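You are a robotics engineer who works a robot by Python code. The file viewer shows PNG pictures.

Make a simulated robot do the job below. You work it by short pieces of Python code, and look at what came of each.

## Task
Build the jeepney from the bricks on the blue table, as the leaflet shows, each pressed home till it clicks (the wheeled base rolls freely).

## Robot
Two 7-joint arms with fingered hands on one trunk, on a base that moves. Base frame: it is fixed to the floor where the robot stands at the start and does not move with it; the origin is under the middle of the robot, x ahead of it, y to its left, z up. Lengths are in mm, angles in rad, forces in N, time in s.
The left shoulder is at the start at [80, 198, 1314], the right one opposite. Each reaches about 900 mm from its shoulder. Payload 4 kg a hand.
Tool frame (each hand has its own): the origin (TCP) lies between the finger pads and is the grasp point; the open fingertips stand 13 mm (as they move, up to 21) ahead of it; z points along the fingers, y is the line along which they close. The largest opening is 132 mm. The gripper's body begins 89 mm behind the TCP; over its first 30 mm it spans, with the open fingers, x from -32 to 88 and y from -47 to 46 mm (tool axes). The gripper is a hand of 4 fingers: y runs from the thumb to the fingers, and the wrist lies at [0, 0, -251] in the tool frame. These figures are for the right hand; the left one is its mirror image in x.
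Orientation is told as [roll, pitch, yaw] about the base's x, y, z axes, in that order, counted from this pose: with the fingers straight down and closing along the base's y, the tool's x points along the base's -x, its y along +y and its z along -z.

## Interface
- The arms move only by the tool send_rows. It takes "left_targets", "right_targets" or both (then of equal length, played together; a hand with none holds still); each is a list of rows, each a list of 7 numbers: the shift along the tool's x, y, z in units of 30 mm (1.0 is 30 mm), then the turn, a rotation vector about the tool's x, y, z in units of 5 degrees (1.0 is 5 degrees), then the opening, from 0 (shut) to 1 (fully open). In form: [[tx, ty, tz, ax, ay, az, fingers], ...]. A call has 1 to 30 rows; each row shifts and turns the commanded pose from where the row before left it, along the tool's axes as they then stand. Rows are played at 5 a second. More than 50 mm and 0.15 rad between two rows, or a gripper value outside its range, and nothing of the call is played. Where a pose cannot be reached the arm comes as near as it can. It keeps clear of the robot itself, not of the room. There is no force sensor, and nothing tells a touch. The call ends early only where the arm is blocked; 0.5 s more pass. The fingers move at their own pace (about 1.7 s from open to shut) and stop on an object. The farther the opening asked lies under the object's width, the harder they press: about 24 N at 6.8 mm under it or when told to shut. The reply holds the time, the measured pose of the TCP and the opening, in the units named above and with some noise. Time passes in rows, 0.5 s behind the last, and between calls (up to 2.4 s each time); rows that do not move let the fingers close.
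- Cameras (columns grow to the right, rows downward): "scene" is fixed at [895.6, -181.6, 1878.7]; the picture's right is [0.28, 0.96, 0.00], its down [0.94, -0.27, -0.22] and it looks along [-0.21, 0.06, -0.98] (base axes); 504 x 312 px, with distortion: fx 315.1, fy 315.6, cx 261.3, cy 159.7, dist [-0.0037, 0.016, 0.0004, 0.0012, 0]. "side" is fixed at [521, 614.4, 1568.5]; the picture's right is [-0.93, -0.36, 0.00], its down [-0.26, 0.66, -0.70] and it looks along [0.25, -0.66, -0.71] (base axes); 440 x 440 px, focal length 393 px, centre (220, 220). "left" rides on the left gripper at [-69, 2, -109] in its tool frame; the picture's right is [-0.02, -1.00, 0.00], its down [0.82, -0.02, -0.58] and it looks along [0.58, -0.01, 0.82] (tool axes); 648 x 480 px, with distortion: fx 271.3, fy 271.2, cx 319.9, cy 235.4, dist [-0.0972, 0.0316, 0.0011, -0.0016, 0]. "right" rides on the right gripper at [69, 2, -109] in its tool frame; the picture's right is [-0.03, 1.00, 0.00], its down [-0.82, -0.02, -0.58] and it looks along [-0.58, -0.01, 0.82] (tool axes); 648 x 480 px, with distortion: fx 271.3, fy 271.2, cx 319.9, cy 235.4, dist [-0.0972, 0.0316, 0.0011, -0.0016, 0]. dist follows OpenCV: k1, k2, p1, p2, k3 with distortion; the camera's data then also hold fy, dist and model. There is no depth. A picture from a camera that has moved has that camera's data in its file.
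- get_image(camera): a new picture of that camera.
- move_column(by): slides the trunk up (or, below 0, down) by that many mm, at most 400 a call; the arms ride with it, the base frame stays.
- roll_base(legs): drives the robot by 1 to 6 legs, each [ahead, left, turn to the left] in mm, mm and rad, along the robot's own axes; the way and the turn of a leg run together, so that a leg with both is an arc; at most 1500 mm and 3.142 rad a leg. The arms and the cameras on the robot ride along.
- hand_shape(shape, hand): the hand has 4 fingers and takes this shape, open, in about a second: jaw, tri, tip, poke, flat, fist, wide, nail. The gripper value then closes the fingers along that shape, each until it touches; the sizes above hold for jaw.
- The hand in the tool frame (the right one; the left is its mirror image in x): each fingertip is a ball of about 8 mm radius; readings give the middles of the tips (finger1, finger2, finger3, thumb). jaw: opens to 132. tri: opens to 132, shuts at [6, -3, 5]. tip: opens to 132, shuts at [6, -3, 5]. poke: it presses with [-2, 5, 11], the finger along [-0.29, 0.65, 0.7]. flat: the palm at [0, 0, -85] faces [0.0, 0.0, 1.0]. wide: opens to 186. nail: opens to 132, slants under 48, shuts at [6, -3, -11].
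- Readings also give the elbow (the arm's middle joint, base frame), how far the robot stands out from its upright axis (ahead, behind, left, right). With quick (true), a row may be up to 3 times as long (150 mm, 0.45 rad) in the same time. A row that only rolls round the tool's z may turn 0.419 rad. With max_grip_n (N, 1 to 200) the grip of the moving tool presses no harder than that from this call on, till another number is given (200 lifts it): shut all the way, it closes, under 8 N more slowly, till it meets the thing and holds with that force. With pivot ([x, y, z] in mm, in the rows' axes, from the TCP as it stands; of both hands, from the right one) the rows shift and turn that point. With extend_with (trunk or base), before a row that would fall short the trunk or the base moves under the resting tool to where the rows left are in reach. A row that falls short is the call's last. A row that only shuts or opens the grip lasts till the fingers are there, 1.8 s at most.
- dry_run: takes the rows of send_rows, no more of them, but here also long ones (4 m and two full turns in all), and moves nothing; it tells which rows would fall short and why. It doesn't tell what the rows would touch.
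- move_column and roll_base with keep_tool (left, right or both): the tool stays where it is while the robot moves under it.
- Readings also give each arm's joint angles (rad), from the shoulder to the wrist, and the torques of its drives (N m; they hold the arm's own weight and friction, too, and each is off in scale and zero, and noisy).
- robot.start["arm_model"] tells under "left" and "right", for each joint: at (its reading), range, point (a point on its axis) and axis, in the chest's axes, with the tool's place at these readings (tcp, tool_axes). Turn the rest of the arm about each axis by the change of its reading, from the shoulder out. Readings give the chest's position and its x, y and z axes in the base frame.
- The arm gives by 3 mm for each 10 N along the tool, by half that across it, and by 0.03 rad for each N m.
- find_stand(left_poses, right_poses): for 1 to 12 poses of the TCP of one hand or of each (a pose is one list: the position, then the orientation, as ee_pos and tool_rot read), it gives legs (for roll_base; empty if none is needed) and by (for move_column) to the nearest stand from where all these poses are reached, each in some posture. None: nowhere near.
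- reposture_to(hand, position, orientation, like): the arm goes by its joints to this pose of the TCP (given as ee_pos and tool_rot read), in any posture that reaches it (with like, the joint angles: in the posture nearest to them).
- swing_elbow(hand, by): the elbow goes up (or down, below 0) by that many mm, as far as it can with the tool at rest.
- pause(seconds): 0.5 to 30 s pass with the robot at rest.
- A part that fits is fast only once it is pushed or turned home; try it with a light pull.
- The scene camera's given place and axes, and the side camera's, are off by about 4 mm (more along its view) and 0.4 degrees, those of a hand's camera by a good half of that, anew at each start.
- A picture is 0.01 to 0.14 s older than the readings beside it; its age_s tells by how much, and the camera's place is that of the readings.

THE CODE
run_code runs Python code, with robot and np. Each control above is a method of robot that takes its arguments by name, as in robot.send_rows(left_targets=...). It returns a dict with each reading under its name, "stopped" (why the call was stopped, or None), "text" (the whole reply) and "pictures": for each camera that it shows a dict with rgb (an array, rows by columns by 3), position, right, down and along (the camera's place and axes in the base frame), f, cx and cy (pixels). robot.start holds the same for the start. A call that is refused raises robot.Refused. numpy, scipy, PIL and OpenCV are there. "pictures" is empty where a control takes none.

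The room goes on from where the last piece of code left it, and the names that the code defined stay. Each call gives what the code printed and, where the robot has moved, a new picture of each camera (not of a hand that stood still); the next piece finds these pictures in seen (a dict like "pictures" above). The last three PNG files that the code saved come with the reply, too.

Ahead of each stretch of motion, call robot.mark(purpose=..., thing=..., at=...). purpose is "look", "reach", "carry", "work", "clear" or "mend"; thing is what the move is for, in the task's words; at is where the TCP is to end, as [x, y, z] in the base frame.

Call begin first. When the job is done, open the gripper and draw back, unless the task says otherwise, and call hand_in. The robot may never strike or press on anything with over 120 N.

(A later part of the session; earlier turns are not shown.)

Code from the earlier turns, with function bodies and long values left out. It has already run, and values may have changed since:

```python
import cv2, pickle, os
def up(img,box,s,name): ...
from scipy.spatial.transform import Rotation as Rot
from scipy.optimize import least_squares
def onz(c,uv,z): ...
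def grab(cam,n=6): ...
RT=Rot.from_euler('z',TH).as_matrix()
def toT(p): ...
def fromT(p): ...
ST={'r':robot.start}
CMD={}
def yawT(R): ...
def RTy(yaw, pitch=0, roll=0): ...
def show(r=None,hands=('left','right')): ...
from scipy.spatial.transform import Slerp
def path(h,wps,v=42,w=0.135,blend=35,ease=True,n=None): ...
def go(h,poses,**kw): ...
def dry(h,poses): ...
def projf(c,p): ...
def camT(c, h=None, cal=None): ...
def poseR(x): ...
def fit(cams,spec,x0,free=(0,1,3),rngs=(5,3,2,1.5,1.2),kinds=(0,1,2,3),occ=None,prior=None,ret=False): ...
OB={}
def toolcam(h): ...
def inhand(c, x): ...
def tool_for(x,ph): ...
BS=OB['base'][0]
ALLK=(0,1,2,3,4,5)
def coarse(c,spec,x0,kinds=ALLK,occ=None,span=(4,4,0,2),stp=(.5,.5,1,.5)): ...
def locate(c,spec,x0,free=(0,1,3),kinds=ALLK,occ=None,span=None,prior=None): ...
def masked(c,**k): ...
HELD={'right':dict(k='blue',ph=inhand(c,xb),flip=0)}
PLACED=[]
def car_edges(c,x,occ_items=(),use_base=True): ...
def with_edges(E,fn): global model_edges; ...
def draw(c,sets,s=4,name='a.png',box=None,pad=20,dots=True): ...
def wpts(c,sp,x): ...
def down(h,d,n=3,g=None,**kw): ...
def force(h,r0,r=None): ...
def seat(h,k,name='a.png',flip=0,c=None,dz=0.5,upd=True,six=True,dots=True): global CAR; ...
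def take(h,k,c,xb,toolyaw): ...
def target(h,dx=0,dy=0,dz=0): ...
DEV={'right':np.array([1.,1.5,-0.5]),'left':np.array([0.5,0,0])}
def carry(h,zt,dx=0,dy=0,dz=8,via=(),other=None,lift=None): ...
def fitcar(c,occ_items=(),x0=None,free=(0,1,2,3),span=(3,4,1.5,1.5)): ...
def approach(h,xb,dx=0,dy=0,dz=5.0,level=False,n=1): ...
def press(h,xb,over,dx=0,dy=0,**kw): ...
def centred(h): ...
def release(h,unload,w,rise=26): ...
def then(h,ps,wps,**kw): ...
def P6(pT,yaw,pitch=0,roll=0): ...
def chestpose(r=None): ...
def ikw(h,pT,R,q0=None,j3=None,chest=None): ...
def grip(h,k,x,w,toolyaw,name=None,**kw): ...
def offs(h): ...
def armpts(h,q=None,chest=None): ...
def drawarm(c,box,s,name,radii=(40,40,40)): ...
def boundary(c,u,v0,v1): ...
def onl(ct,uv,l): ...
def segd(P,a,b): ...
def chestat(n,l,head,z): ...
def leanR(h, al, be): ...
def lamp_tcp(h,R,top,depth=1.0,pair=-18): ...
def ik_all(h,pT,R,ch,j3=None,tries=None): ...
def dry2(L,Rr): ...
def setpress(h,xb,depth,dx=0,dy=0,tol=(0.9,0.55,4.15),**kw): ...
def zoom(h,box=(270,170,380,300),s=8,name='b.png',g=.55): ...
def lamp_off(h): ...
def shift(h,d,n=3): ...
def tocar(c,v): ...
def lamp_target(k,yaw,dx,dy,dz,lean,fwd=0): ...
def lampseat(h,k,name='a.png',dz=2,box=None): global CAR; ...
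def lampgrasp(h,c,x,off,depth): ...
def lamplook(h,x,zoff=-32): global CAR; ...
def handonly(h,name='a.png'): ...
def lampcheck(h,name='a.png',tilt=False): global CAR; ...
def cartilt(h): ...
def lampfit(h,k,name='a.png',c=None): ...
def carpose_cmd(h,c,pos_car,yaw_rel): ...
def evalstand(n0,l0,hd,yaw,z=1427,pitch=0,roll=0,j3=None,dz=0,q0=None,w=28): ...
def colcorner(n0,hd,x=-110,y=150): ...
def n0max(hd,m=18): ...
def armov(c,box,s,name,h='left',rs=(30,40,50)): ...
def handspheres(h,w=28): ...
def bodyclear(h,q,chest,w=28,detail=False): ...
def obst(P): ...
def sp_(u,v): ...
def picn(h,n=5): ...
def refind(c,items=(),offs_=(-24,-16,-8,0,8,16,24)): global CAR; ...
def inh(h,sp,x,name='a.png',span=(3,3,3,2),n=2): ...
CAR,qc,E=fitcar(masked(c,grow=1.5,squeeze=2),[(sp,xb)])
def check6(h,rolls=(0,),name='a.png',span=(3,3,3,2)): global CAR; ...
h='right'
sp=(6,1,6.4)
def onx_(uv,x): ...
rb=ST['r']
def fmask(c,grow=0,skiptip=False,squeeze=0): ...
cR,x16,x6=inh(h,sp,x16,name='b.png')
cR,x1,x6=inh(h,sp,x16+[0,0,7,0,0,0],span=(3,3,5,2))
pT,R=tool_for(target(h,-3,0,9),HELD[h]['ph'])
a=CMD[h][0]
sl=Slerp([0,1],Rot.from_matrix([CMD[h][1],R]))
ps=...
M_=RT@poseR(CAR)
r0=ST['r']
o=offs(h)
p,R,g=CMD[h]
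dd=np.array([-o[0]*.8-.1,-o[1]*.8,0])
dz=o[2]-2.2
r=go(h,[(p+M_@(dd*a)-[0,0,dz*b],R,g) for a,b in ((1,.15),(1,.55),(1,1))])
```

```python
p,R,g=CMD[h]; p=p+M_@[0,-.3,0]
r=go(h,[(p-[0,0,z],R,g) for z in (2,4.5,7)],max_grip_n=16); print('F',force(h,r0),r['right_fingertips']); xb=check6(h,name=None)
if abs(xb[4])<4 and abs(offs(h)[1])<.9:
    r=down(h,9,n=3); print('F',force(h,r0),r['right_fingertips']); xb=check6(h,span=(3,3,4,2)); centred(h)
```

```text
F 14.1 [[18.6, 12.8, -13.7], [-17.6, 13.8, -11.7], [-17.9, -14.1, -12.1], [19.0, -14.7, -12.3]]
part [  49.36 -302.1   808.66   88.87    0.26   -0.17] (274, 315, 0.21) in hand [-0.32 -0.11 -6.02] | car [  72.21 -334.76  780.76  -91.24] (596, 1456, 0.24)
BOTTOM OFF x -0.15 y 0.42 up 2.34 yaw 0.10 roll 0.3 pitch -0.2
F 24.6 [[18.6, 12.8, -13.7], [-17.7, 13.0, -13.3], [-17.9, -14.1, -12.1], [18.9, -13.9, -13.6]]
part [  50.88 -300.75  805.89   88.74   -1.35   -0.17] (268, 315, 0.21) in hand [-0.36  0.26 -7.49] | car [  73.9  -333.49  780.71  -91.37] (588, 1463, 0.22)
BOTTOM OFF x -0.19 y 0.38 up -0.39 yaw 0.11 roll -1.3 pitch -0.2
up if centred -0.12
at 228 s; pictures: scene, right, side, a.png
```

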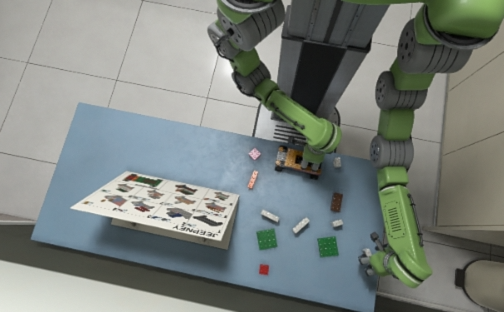

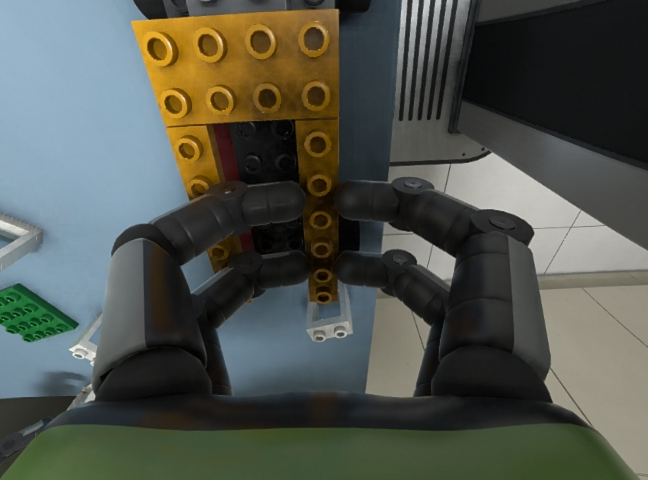

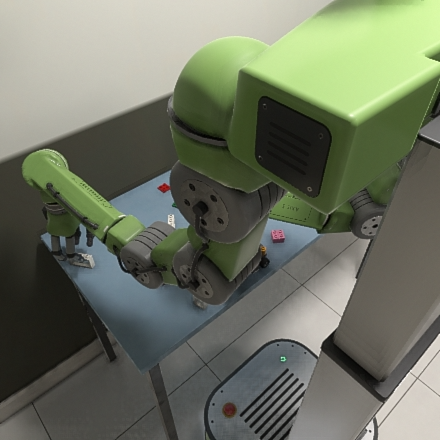

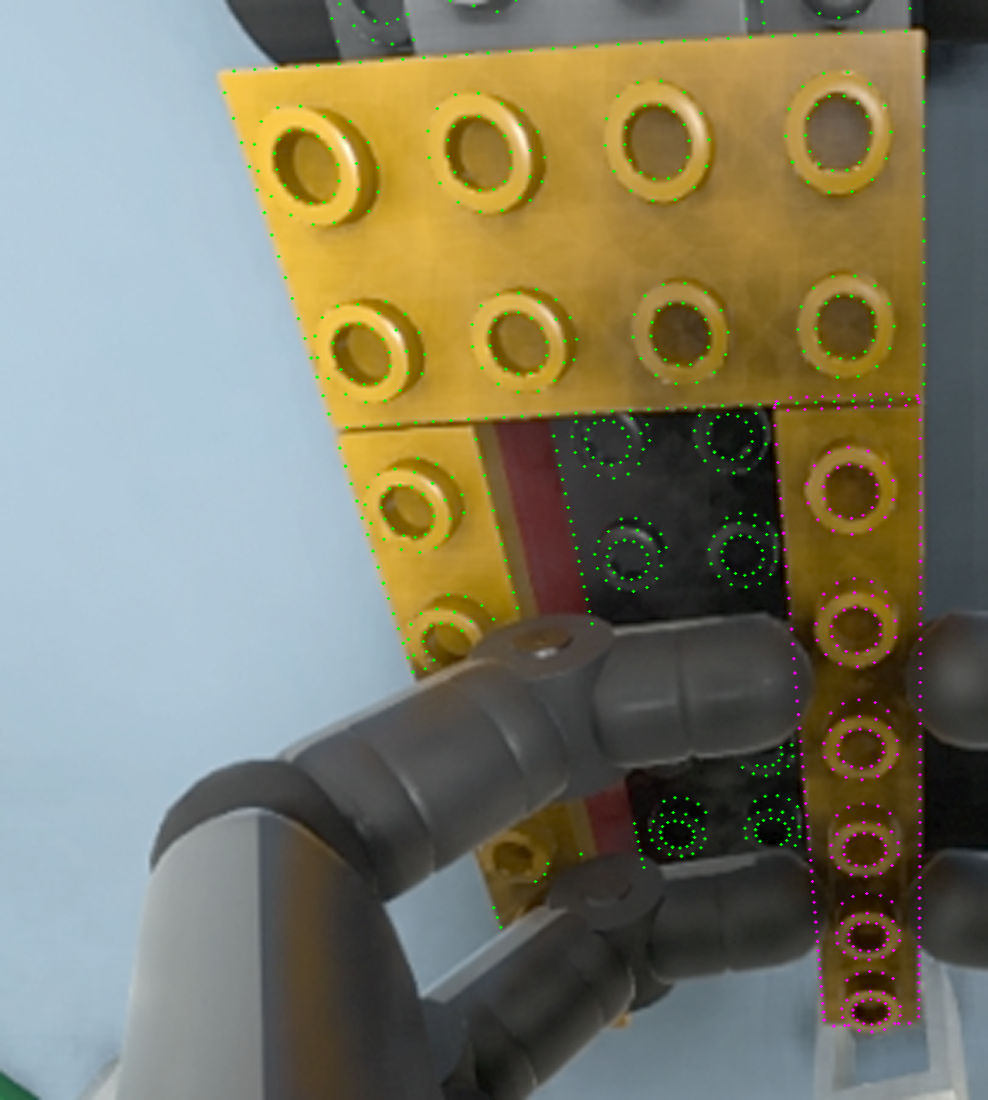

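```python
r=down(h,4,n=1); print('F',force(h,r0))
p,R,g=CMD[h]; PLACED.append('y16N'); robot.mark(purpose='clear',thing='yellow 1x6 plate',at=(p+[0,0,38]).tolist())
r=go(h,[(p+[0,0,8],R,0),(p+[0,0,15],R,0),(p+[0,0,16],R,20/132),(p+[0,0,19],R,22/132),(p+[0,0,28],R,24/132),(p+[0,0,38],R,26/132)]); c=seat(h,'y16N')
xr=OB['redplate'][1]; Rp=RTy(xr[3]); pr=xr[:3]-RT.T@Rp@[-18,0,-7.7]; print(pr)
p,R,g=CMD[h]
ps=path(h,[(fromT([130,-330,850]),RTy(70),None),(fromT([pr[0]-40,pr[1],822]),RTy(xr[3]+6),42/132),(fromT(pr+[0,0,24]),Rp,None)],v=44,w=.145,blend=40)
print(len(ps),dry(h,ps+[(fromT(pr+[4,0,-3]),Rp,.3)]))
```

```text
F 32.6
car [  72.44 -331.69  780.64  -89.92] (331, 1459, 0.44) | y16N OFF car-x 1.91 car-y 1.53 up -0.41 yaw -0.92 tilt 0.95 -0.32 (85, 315, 0.33) | up if centred -1.17 (60, 315, 0.5)
[ 444.3  -382.97  746.74]
13 every row is in reach
right fingertips at the last pose, as now bent (base frame): [[1007.0, -185.0, 756.0], [1040.0, -200.0, 756.0], [1025.0, -234.0, 756.0], [992.0, -218.0, 757.0]]
at 231 s; pictures: scene, right, side, a.png
```

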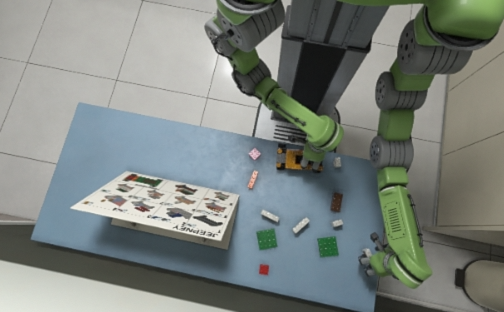

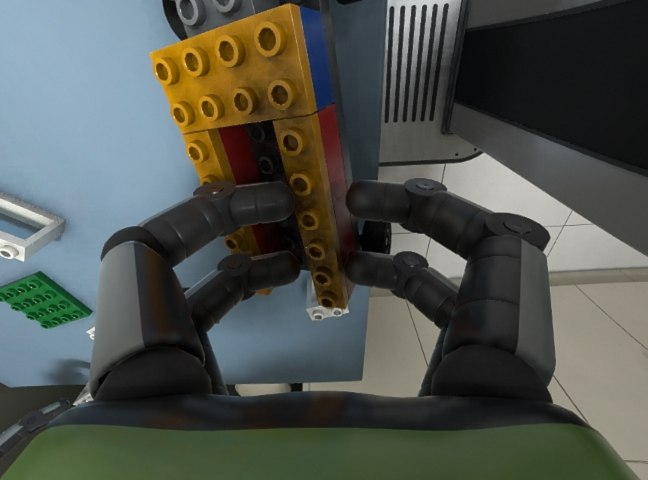

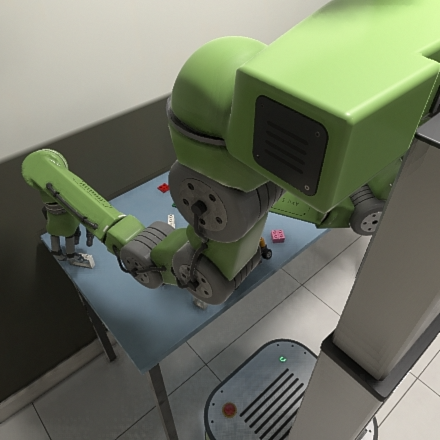

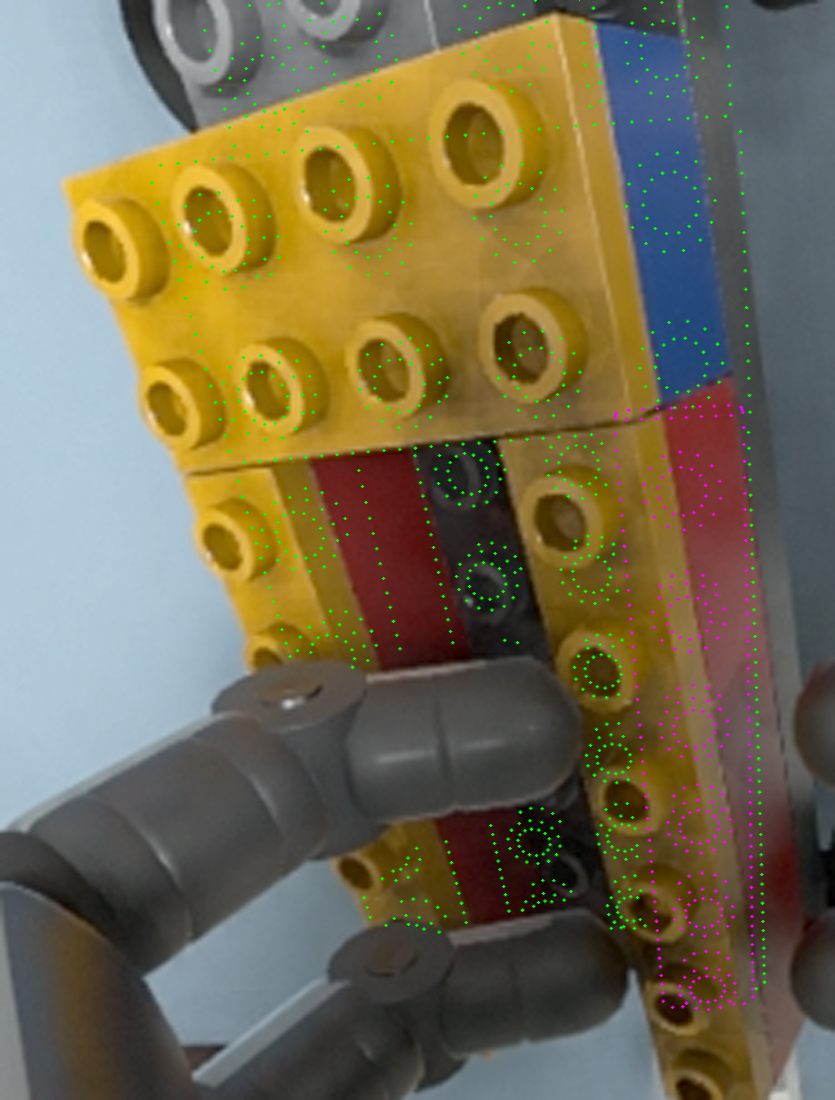

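```python
show(hands=('right',)); print(ST['r']['right_fingertips'])
c=picn(h,3); up((255*(c['rgb']/255.)**.6).astype(np.uint8),(120,0,470,350),3,'a.png')
cd=grab('side'); up((255*(cd['rgb']/255.)**.6).astype(np.uint8),(180,215,300,320),9,'b.png')
cs=grab('scene'); up((255*(cs['rgb']/255.)**.6).astype(np.uint8),(245,120,355,200),10,'c.png')
# rough pose from stud tops
obj=np.array([[40,24,29.8],[40,8,29.8],[40,-8,29.8],[40,-24,29.8],[24,24,29.8],[24,8,29.8],[24,-8,29.8],[24,-24,29.8],[8,-24,29.8],[-8,-24,29.8],[-24,-24,29.8],[-40,-24,29.8],[-56,-24,29.8],[-72,-24,29.8],[8,24,29.8]])
uv=np.array([[163,70],[190,62],[226,51],[268,39],[180,114],[207,108],[242,101],[279,94],[291,142],[301,185],[309,221],[315,251],[322,277],[328,301],[195,151]],float)
ct=camT(c); s=least_squares(lambda x:(projf(ct,obj@poseR(x).T+x[:3])-uv).ravel(),np.r_[80,-335,795,-91,-25,0]); print(s.x,np.abs(s.fun).max())
xc=s.x; Rc=poseR(xc)
for nm,pt in (('wheel FN',[56,-40,-32]),('wheel FF',[56,40,-32]),('wheel RN',[-56,-40,-32]),('wheel RF',[-56,40,-32])): print(nm,(xc[:3]+Rc@pt).round(1))
print('tips in car',[(Rc.T@(c['tcp']+c['Rt']@t-xc[:3])).round(1) for t in np.array(c['tips'])])
```

```text
t 230.1 stopped None
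right T [  48.8 -304.4  822.4] rpyT [ 0.63  0.4  88.29] w 24.6 dev [-1.3  1.   0.8] [0.03 0.1  0.06] q [-0.946, -0.56, 0.827, 1.735, 2.0, 2.697, -0.155]
[[17.6, 17.1, -13.3], [-18.1, 18.4, -13.1], [-17.7, -19.4, -12.4], [18.9, -21.9, -12.7]]
[  66.8  -335.01  797.31  -83.07  -22.39    1.7 ] 1.6485586376976187
wheel FN [  24.7 -396.1  781.3]
wheel FF [  98.  -386.3  750.8]
wheel RN [  11.2 -285.   784.6]
wheel RF [  84.5 -275.1  754.2]
tips in car [array([-18.8, -44.6,  21. ]), array([-54.3, -40.4,  21.2]), array([-48.2,  -5.5,  34.5]), array([-11.7,  -8.8,  34.9])]
at 231 s; pictures: a.png, b.png, c.png
```

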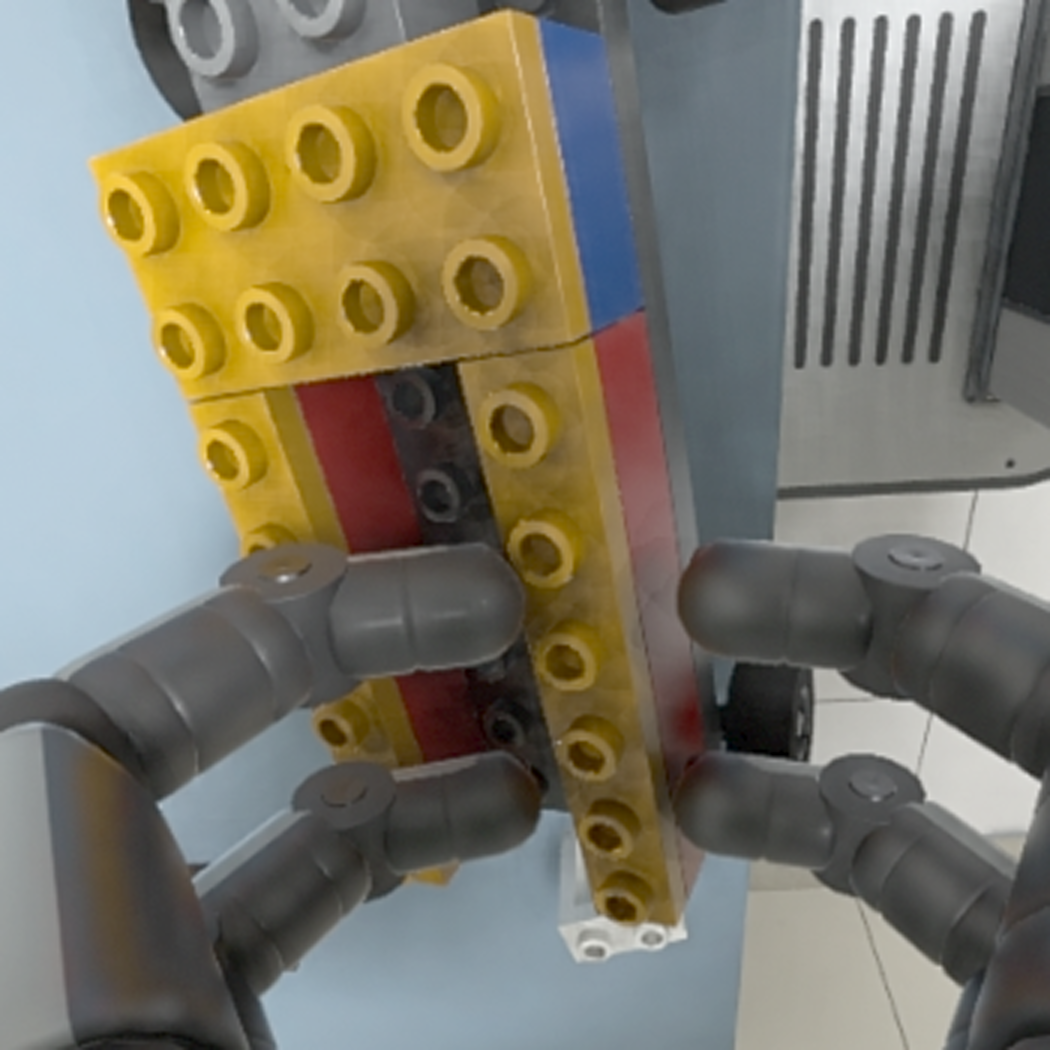

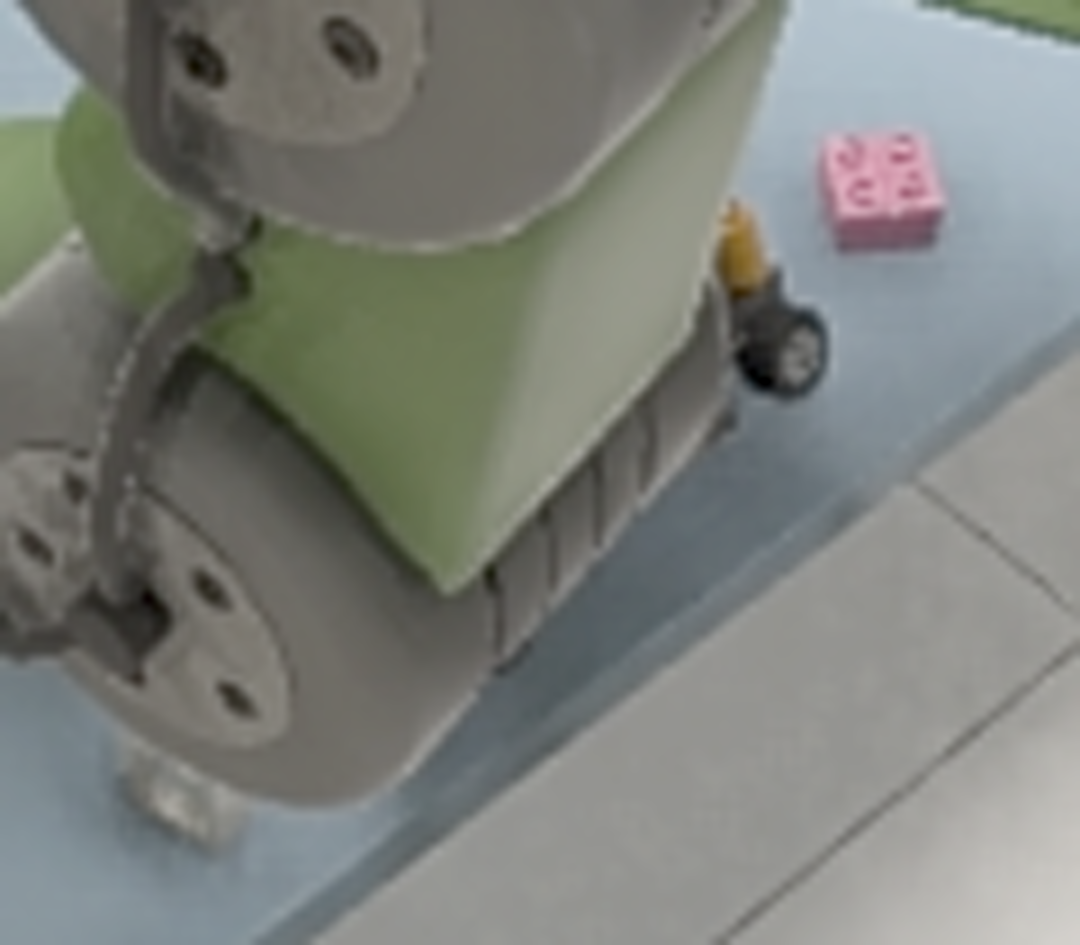

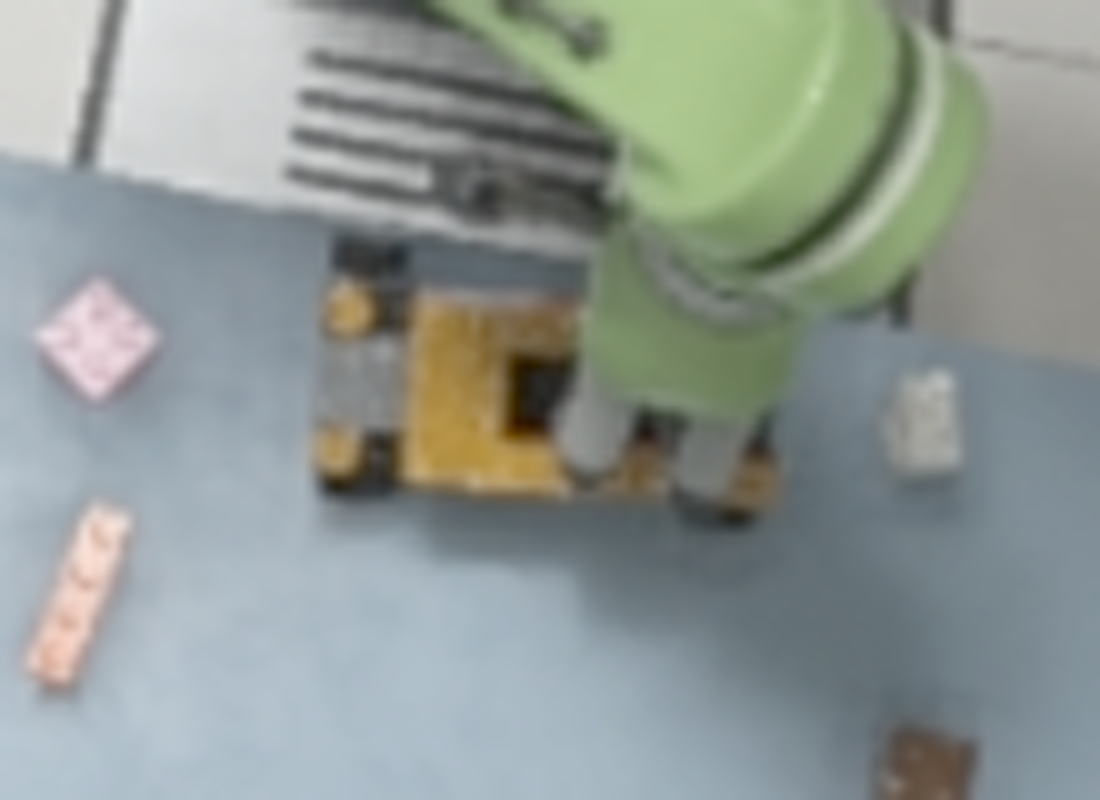

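```python
def fitcar6(c,x,its=2):
    cB=masked(c,grow=1.5); x=np.array(x,float)
    for i in range(its):
        E=car_edges(cB,x); x,q=with_edges(E,lambda:fit([cB],BS,x,free=range(6),kinds=ALLK,rngs=(2.5,2,1.5,1.25,1,1) if i==0 else (1.5,1,1)))
    return x,q,E,cB
xc,q,E,cB=fitcar6(c,xc); print(xc,q); Rc=poseR(xc)
def wheelpts(x,ax=56,y0=33.5,y1=47.5,r=14,zc=-18):
    a=np.linspace(0,6.283,30); return np.vstack([np.c_[sx*ax+r*np.cos(a),0*a+sy*y,zc+r*np.sin(a)] for sx in (1,-1) for sy in (1,-1) for y in (y0,y1)])@poseR(x).T+x[:3]
draw(cB,[wheelpts(xc)[180:],E[0]@Rc.T+xc[:3]],box=(120,0,470,350),s=3.1)
print('edge',onz(ct,np.array([[120+800/3,50/3],[120+775/3,500/3],[120+740/3,1000/3]]),748.8))
print('tips in car',[(Rc.T@(c['tcp']+c['Rt']@t-xc[:3])).round(1) for t in np.array(c['tips'])])
W=wheelpts(xc).reshape(8,30,3); print([w[w[:,2].argmin()].round(1) for w in W])
draw(HELD['left']['c'],[wheelpts(np.r_[73.32,-342.49,779.82,-91.18,0,0])],box=(130,50,400,320),s=4,name='b.png')
```

```text
[  67.55 -334.34  797.32  -83.2   -21.61    2.65] (933, 1615, 0.23)
edge [[   7.53 -388.45  748.8 ]
 [   7.81 -302.13  748.8 ]
 [   7.31 -110.81  748.8 ]]
tips in car [array([-18.8, -45. ,  21. ]), array([-54.2, -40.6,  20.5]), array([-48.2,  -5.6,  33.5]), array([-11.7,  -9.1,  34.5])]
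[array([  93.3, -386.4,  752.7]), array([ 106.2, -384.6,  747.5]), array([  31.5, -394.9,  777.3]), array([  18.6, -396.7,  782.5]), array([  80. , -275.3,  757.8]), array([  92.9, -273.5,  752.7]), array([  18.3, -283.8,  782.5]), array([   5.4, -285.6,  787.7])]
at 231 s; pictures: a.png, b.png
```

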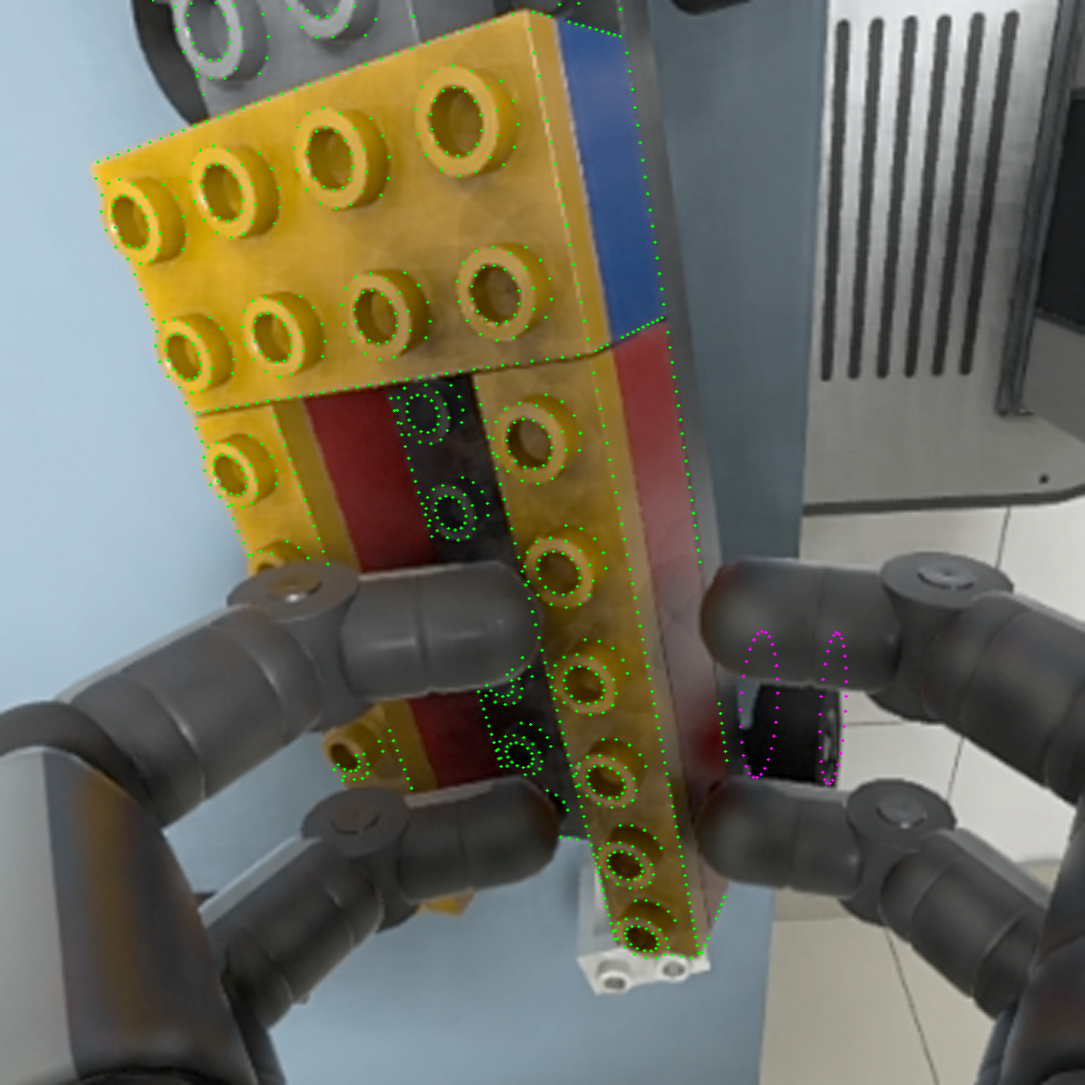

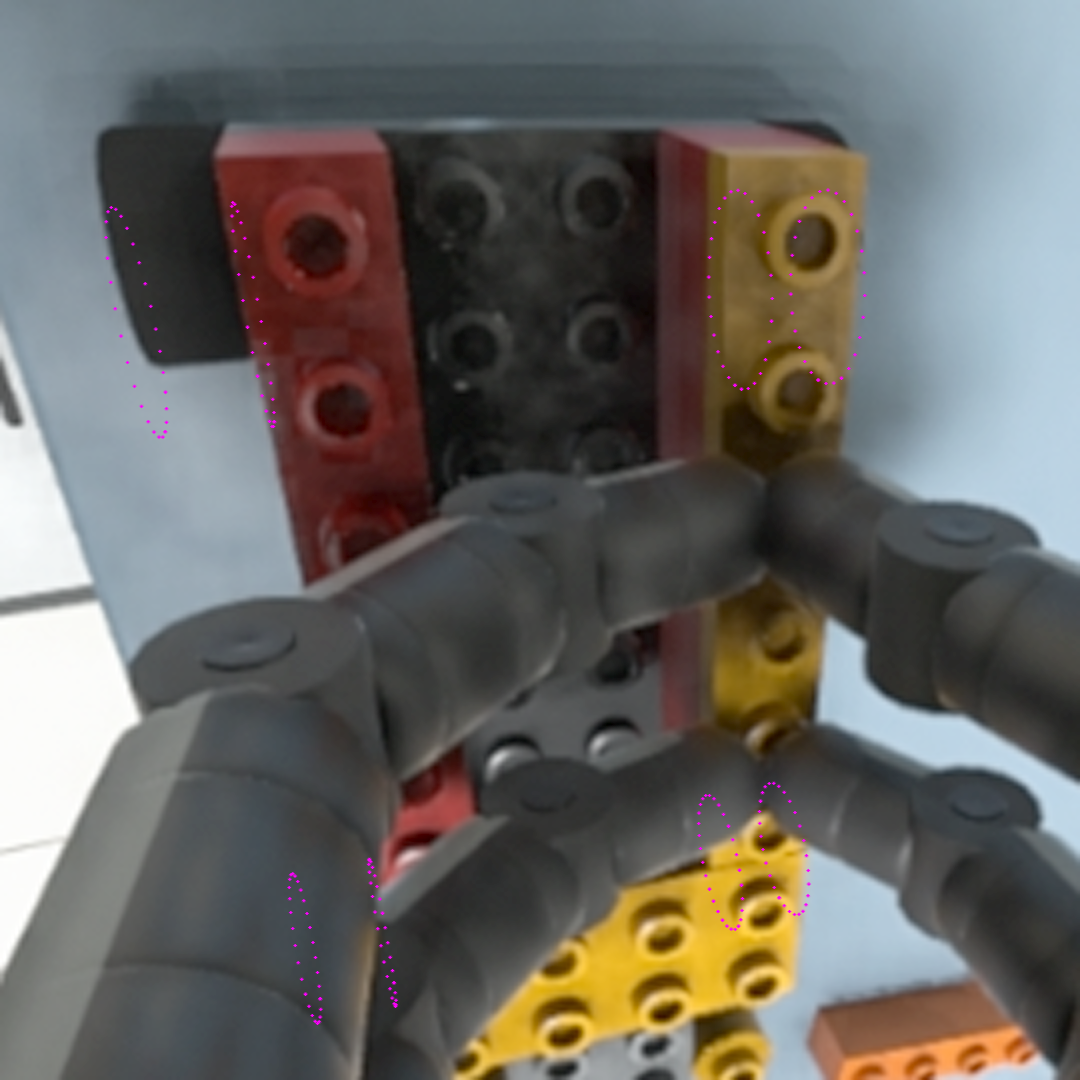

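```python
F=xc[:3]+Rc@[64,47.5,-32]; print(F)
p0,R0,g=CMD[h]; pT=toT(p0); ps=[]
for u in (.1,.3,.55,.78,.93,1):
    Q=Rot.from_euler('z',np.radians(-10*u)).as_matrix(); ps.append((fromT(F+Q@(pT-F)-[0,0,2.0*u**3]),RT@Q@RT.T@R0,g))
print(toT(ps[-1][0])); robot.mark(purpose='mend',thing='wheeled base',at=ps[-1][0].tolist())
r=go(h,ps); print(r['right_gripper_width'],r['right_fingertips'])
def carstate(x0,name='a.png'):
    c=picn(h,2); best=[]
    for dr in (0,6,12,-6):
        x=np.array(x0,float); 
        if dr:
            Fp=x[:3]+poseR(x)@[0,47.5,-32]; x[4]+=dr; x[:3]=Fp-poseR(x)@[0,47.5,-32]
        cB=masked(c,grow=1.5); E=car_edges(cB,x); x=with_edges(E,lambda:coarse(cB,BS,x,span=(4,4,2,3),stp=(1,1,1,1)))
        x,q,E,cB=fitcar6(c,x); best.append((q[0]/q[1]/q[2],x,q,E,cB))
    _,x,q,E,cB=max(best,key=lambda b:b[0]); Rc=poseR(x); print('car',x,q)
    print('wheel rims FN,FF,RN,RF',[(x[:3]+Rc@[a,b,-32]).round(1) for a in (64,-64) for b in (-47.5,47.5)])
    print('tips in car',[(Rc.T@(c['tcp']+c['Rt']@t-x[:3])).round(1) for t in np.array(c['tips'])])
    draw(cB,[E[0][:1]@Rc.T+x[:3],E[0]@Rc.T+x[:3]],box=(120,0,470,350),s=3,name=name); return x
x0=xc.copy(); Q=Rot.from_euler('z',np.radians(-10)).as_matrix(); x0[:3]=F+Q@(xc[:3]-F)-[0,0,1.3]; x0[3]-=10; x0[5]-=1
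xc2=carstate(x0)
```

```text
[ 107.   -391.83  747.16]
[  65.99 -296.89  819.59]
24.7 [[18.5, 17.8, -13.3], [-18.1, 18.4, -13.1], [-17.7, -19.4, -12.4], [19.2, -19.6, -13.5]]
car [  77.47 -329.57  797.78  -92.6   -21.65    1.47] (901, 1615, 0.22)
wheel rims FN,FF,RN,RF [array([  18.7, -390.6,  783.9]), array([ 106.9, -393.7,  748.9]), array([  24.5, -262.8,  787.2]), array([ 112.7, -265.9,  752.2])]
tips in car [array([-18. , -46.1,  20.6]), array([-54.3, -41. ,  21.2]), array([-48.1,  -6. ,  34. ]), array([-11.6, -11.8,  34.1])]
at 233 s; pictures: scene, right, side, a.png
```

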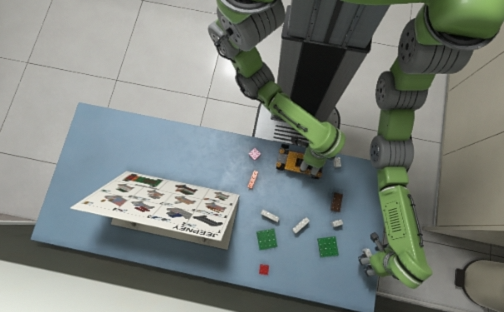

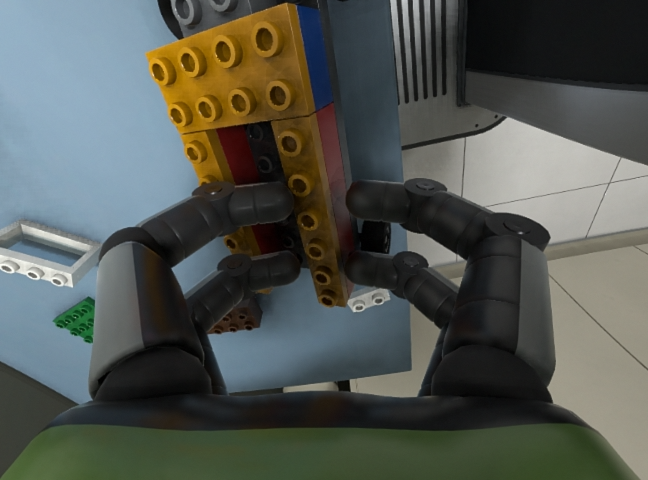

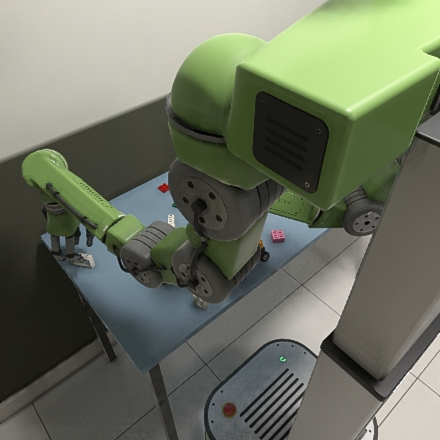

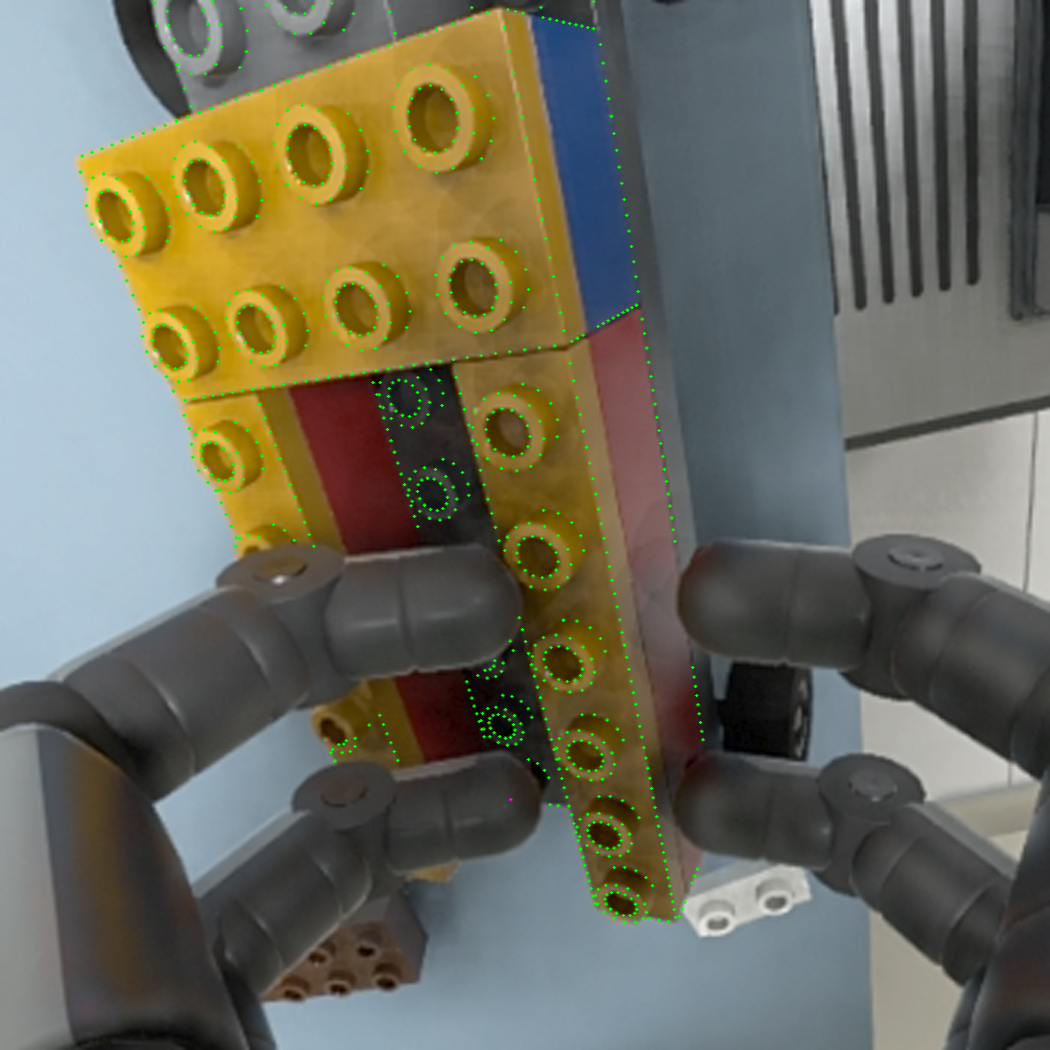

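```python
def carmove(x,x1,us,arch=0):
    """hand poses that carry the held car rigidly from pose x to x1, turning about the far wheels"""
    p0,R0,g=CMD[h]; pT=toT(p0); A=poseR(x); B=poseR(x1); loc=np.array([0,47.5,-32]); Fa=x[:3]+A@loc; Fb=x1[:3]+B@loc
    sl=Slerp([0,1],Rot.from_matrix([np.eye(3),B@A.T])); out=[]
    for u in us:
        Q=sl(u).as_matrix(); out.append((fromT(Fa+(Fb-Fa)*u+[0,0,arch*np.sin(np.pi*u**.5)]+Q@(pT-Fa)),RT@Q@RT.T@R0,g))
    return out
def carat(Fp,yaw,roll,pitch=0):
    x=np.r_[0,0,0,yaw,roll,pitch].astype(float); x[:3]=np.array(Fp)-poseR(x)@[0,47.5,-32]; return x
x1=carat([125,-331,750.5],-91,-10,0.3); xe=carat([125,-331,748.8],-91,0,0)
ps=carmove(xc2,x1,(.06,.2,.4,.6,.8,.94,1),arch=1.0); pe=carmove(xc2,xe,(1,))
print(toT(ps[-1][0]),yawT(ps[-1][1]),toT(pe[0][0]),yawT(pe[0][1])); 
print(dry(h,then(h,ps,[pe[0]],n=3)))
```

```text
[  67.43 -297.62  808.36] [-11.16  -0.31  79.64] [  58.3  -297.16  795.52] [-21.08  -1.63  79.78]
every row is in reach
right fingertips at the last pose, as now bent (base frame): [[684.0, 48.0, 800.0], [706.0, 77.0, 801.0], [733.0, 55.0, 815.0], [710.0, 26.0, 814.0]]
at 233 s; pictures: scene, side
```

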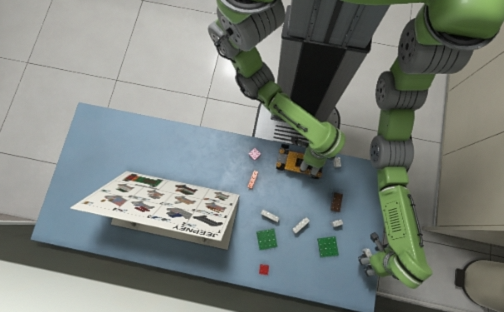

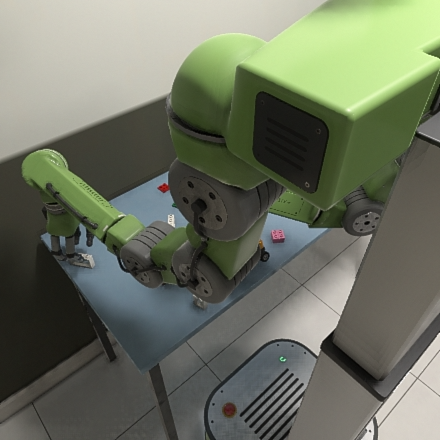

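```python
robot.mark(purpose='mend',thing='wheeled base',at=pe[0][0].tolist())
r=go(h,ps); print(r['right_gripper_width'],r['right_fingertips']); xc3=carstate(x1)
```

```text
25.1 [[17.8, 19.9, -11.4], [-18.2, 20.0, -10.6], [-18.2, -21.1, -10.6], [18.9, -20.7, -11.0]]
car [  81.57 -330.95  784.44  -94.38   -4.81   -0.82] (410, 1709, 0.41)
wheel rims FN,FF,RN,RF [array([  26.8, -391.3,  757.5]), array([ 121.2, -398.7,  749.5]), array([  36.6, -263.7,  755.6]), array([ 130.9, -271.1,  747.7])]
tips in car [array([-16.3, -43.3,  28.7]), array([-52.1, -39.4,  29. ]), array([-47.7,  -0.2,  40.2]), array([-10.9,  -4.4,  39.4])]
at 234 s; pictures: scene, right, side, a.png
```

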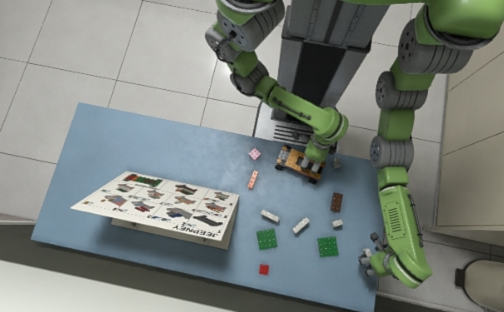

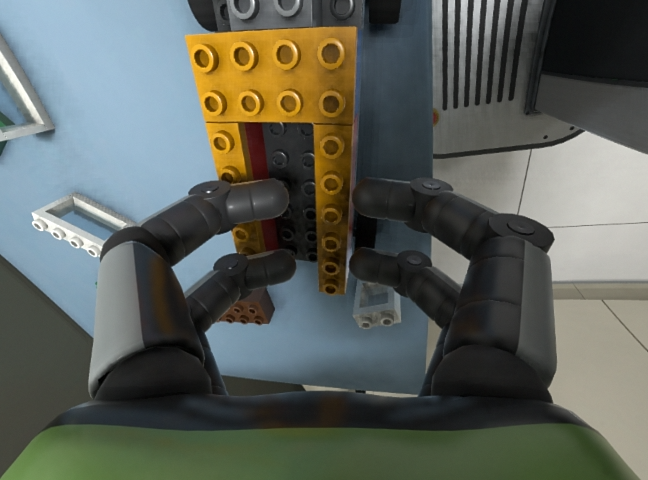

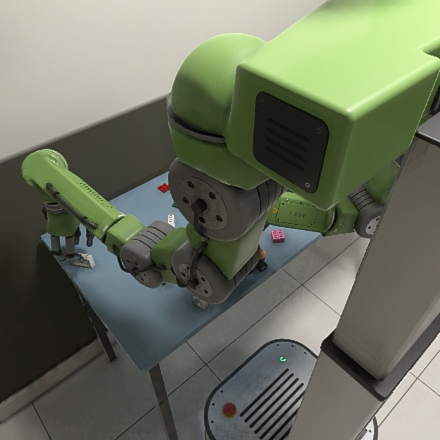

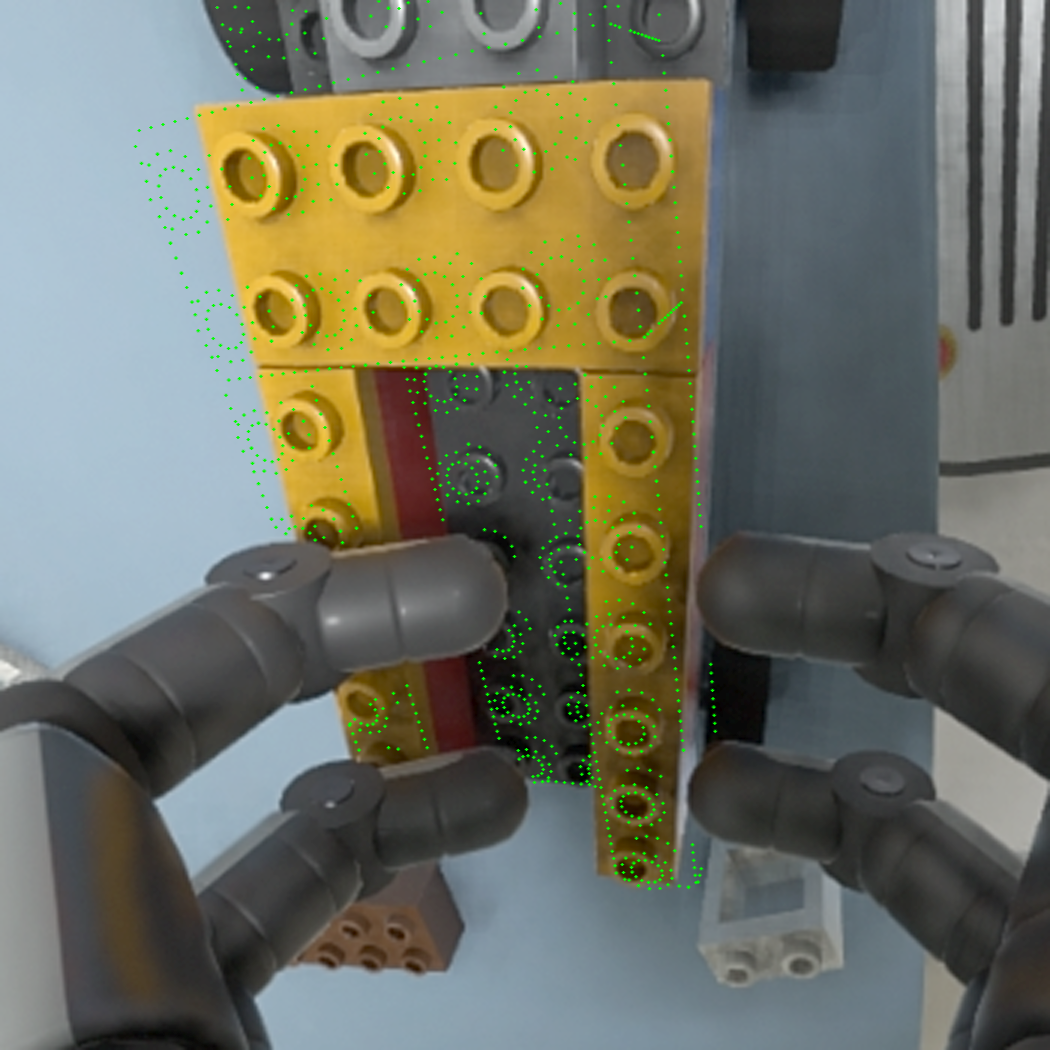

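```python
c=picn(h,3); ct=camT(c)
obj=np.array([[40,24,29.8],[40,8,29.8],[40,-8,29.8],[40,-24,29.8],[24,24,29.8],[24,8,29.8],[24,-8,29.8],[24,-24,29.8],[8,-24,29.8],[-8,-24,29.8],[-24,-24,29.8],[-40,-24,29.8],[-56,-24,29.8],[-72,-24,29.8],[8,24,29.8]])
uv=np.array([[248,178],[366,168],[498,166],[635,162],[280,312],[392,310],[512,311],[636,313],[636,441],[634,552],[632,648],[630,730],[632,804],[630,868],[305,428]],float)/3+[120,0]
s=least_squares(lambda x:(projf(ct,obj@poseR(x).T+x[:3])-uv).ravel(),np.r_[80,-331,781,-100,0,0]); print(s.x,np.abs(s.fun).max())
xc3,q,E,cB=fitcar6(c,s.x); print(xc3,q); Rc=poseR(xc3); CAR=np.r_[xc3[:4],0,0]
print('wheel rims FN,FF,RN,RF',[(xc3[:3]+Rc@[a,b,-32]).round(1) for a in (64,-64) for b in (-47.5,47.5)])
print('tips in car',[(Rc.T@(c['tcp']+c['Rt']@t-xc3[:3])).round(1) for t in np.array(c['tips'])])
draw(cB,[E[0][:1]@Rc.T+xc3[:3],E[0]@Rc.T+xc3[:3]],box=(120,0,470,350),s=3); show()
```

```text
[  79.87 -328.12  780.32 -101.05    0.18    0.15] 1.339809530581988
[  80.   -328.47  781.06 -100.91    0.07   -0.02] (1029, 1789, 0.22)
wheel rims FN,FF,RN,RF [array([  21.3, -382.3,  749. ]), array([ 114.6, -400.3,  749.1]), array([  45.5, -256.7,  749. ]), array([ 138.8, -274.6,  749.1])]
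tips in car [array([ -9.9, -40.3,  35.4]), array([-45.9, -40.6,  34.9]), array([-46.2,  -0.2,  42.8]), array([-9.1, -0.4, 42.9])]
t 234.5 stopped None
left T [345.6 -43.1 816.1] rpyT [   0.06   -0.11 -141.46] w 35.5 dev [-2.6  0.6 -1.9] [-0.12  0.05 -0.07] q [0.192, 0.148, 0.635, 1.077, 2.257, 2.365, 1.154]
right T [  66.7 -295.5  808.7] rpyT [-11.12  -0.34  79.53] w 25.1 dev [-0.8  2.1  0.3] [ 0.04  0.03 -0.11] q [-1.072, -0.487, 0.632, 1.836, 1.993, 2.459, 0.243]
at 234 s; pictures: a.png
```

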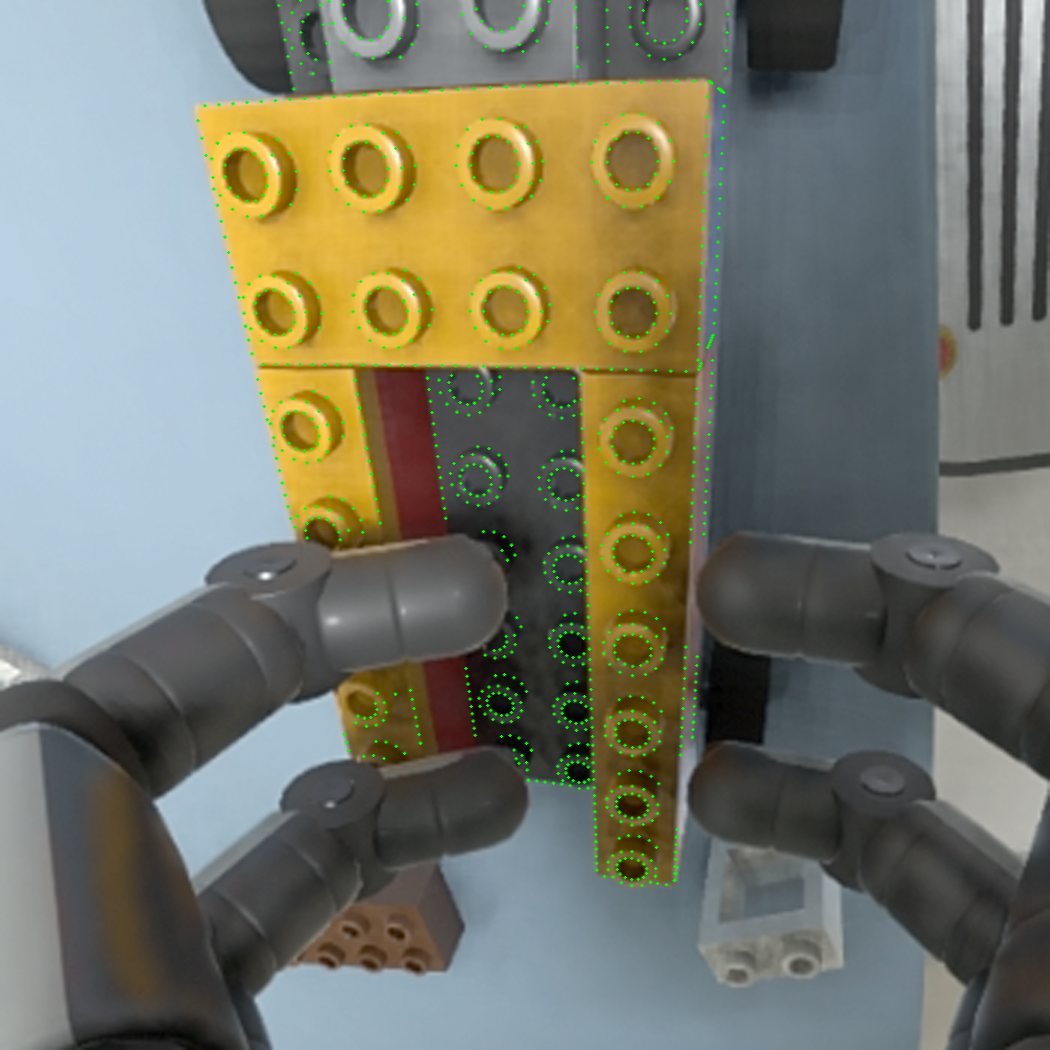

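```python
p,R,g=CMD[h]
robot.mark(purpose='reach',thing='red 2x2 plate',at=fromT(pr).tolist())
ps=path(h,[(p+RT@[-1,0,26],None,None),(fromT([160,-335,850]),RTy(58),36/132),(fromT([pr[0]-40,pr[1],826]),RTy(xr[3]+6),42/132),(fromT(pr+[0,0,24]),Rp,None)],v=42,w=.14,blend=22)
print([toT(a).round(0).tolist() for a,_,_ in ps[:4]])
r=go(h,ps); show(hands=('right',)); print(r['right_fingertips'])
sp=(2,2,6.4); c=picn(h,3); cm=masked(c,grow=1); xr,q=locate(cm,sp,xr,free=(0,1,2,3),span=(5,5,2,4)); xr2,q2=locate(cm,sp,np.r_[xr[:2],755.2,xr[3:]],free=(0,1,3)); print(xr,q,inhand(c,xr)[0],xr2,q2); draw(cm,[wpts(c,sp,xr2)],s=8,pad=30)
```

```text
[[68.0, -298.0, 829.0], [94.0, -309.0, 839.0], [124.0, -321.0, 844.0], [155.0, -332.0, 849.0]]
t 238.2 stopped None
right T [ 442.  -381.4  769. ] rpyT [0.11 0.11 4.18] w 40.3 dev [-2.3  1.6 -1.7] [0.11 0.12 0.1 ] q [-0.257, 0.833, -0.051, 0.754, 2.553, 1.855, 1.18]
[[18.5, 27.9, -10.8], [-17.5, 28.8, -10.3], [-18.1, -28.6, -11.4], [18.9, -28.1, -10.6]]
[ 463.16 -382.48  754.12    4.39    0.      0.  ] (203, 212, 0.2) [-19.06  -2.04  14.78] [ 462.4  -382.51  755.2     4.25    0.      0.  ] (204, 212, 0.24)
at 238 s; pictures: scene, right, side, a.png
```

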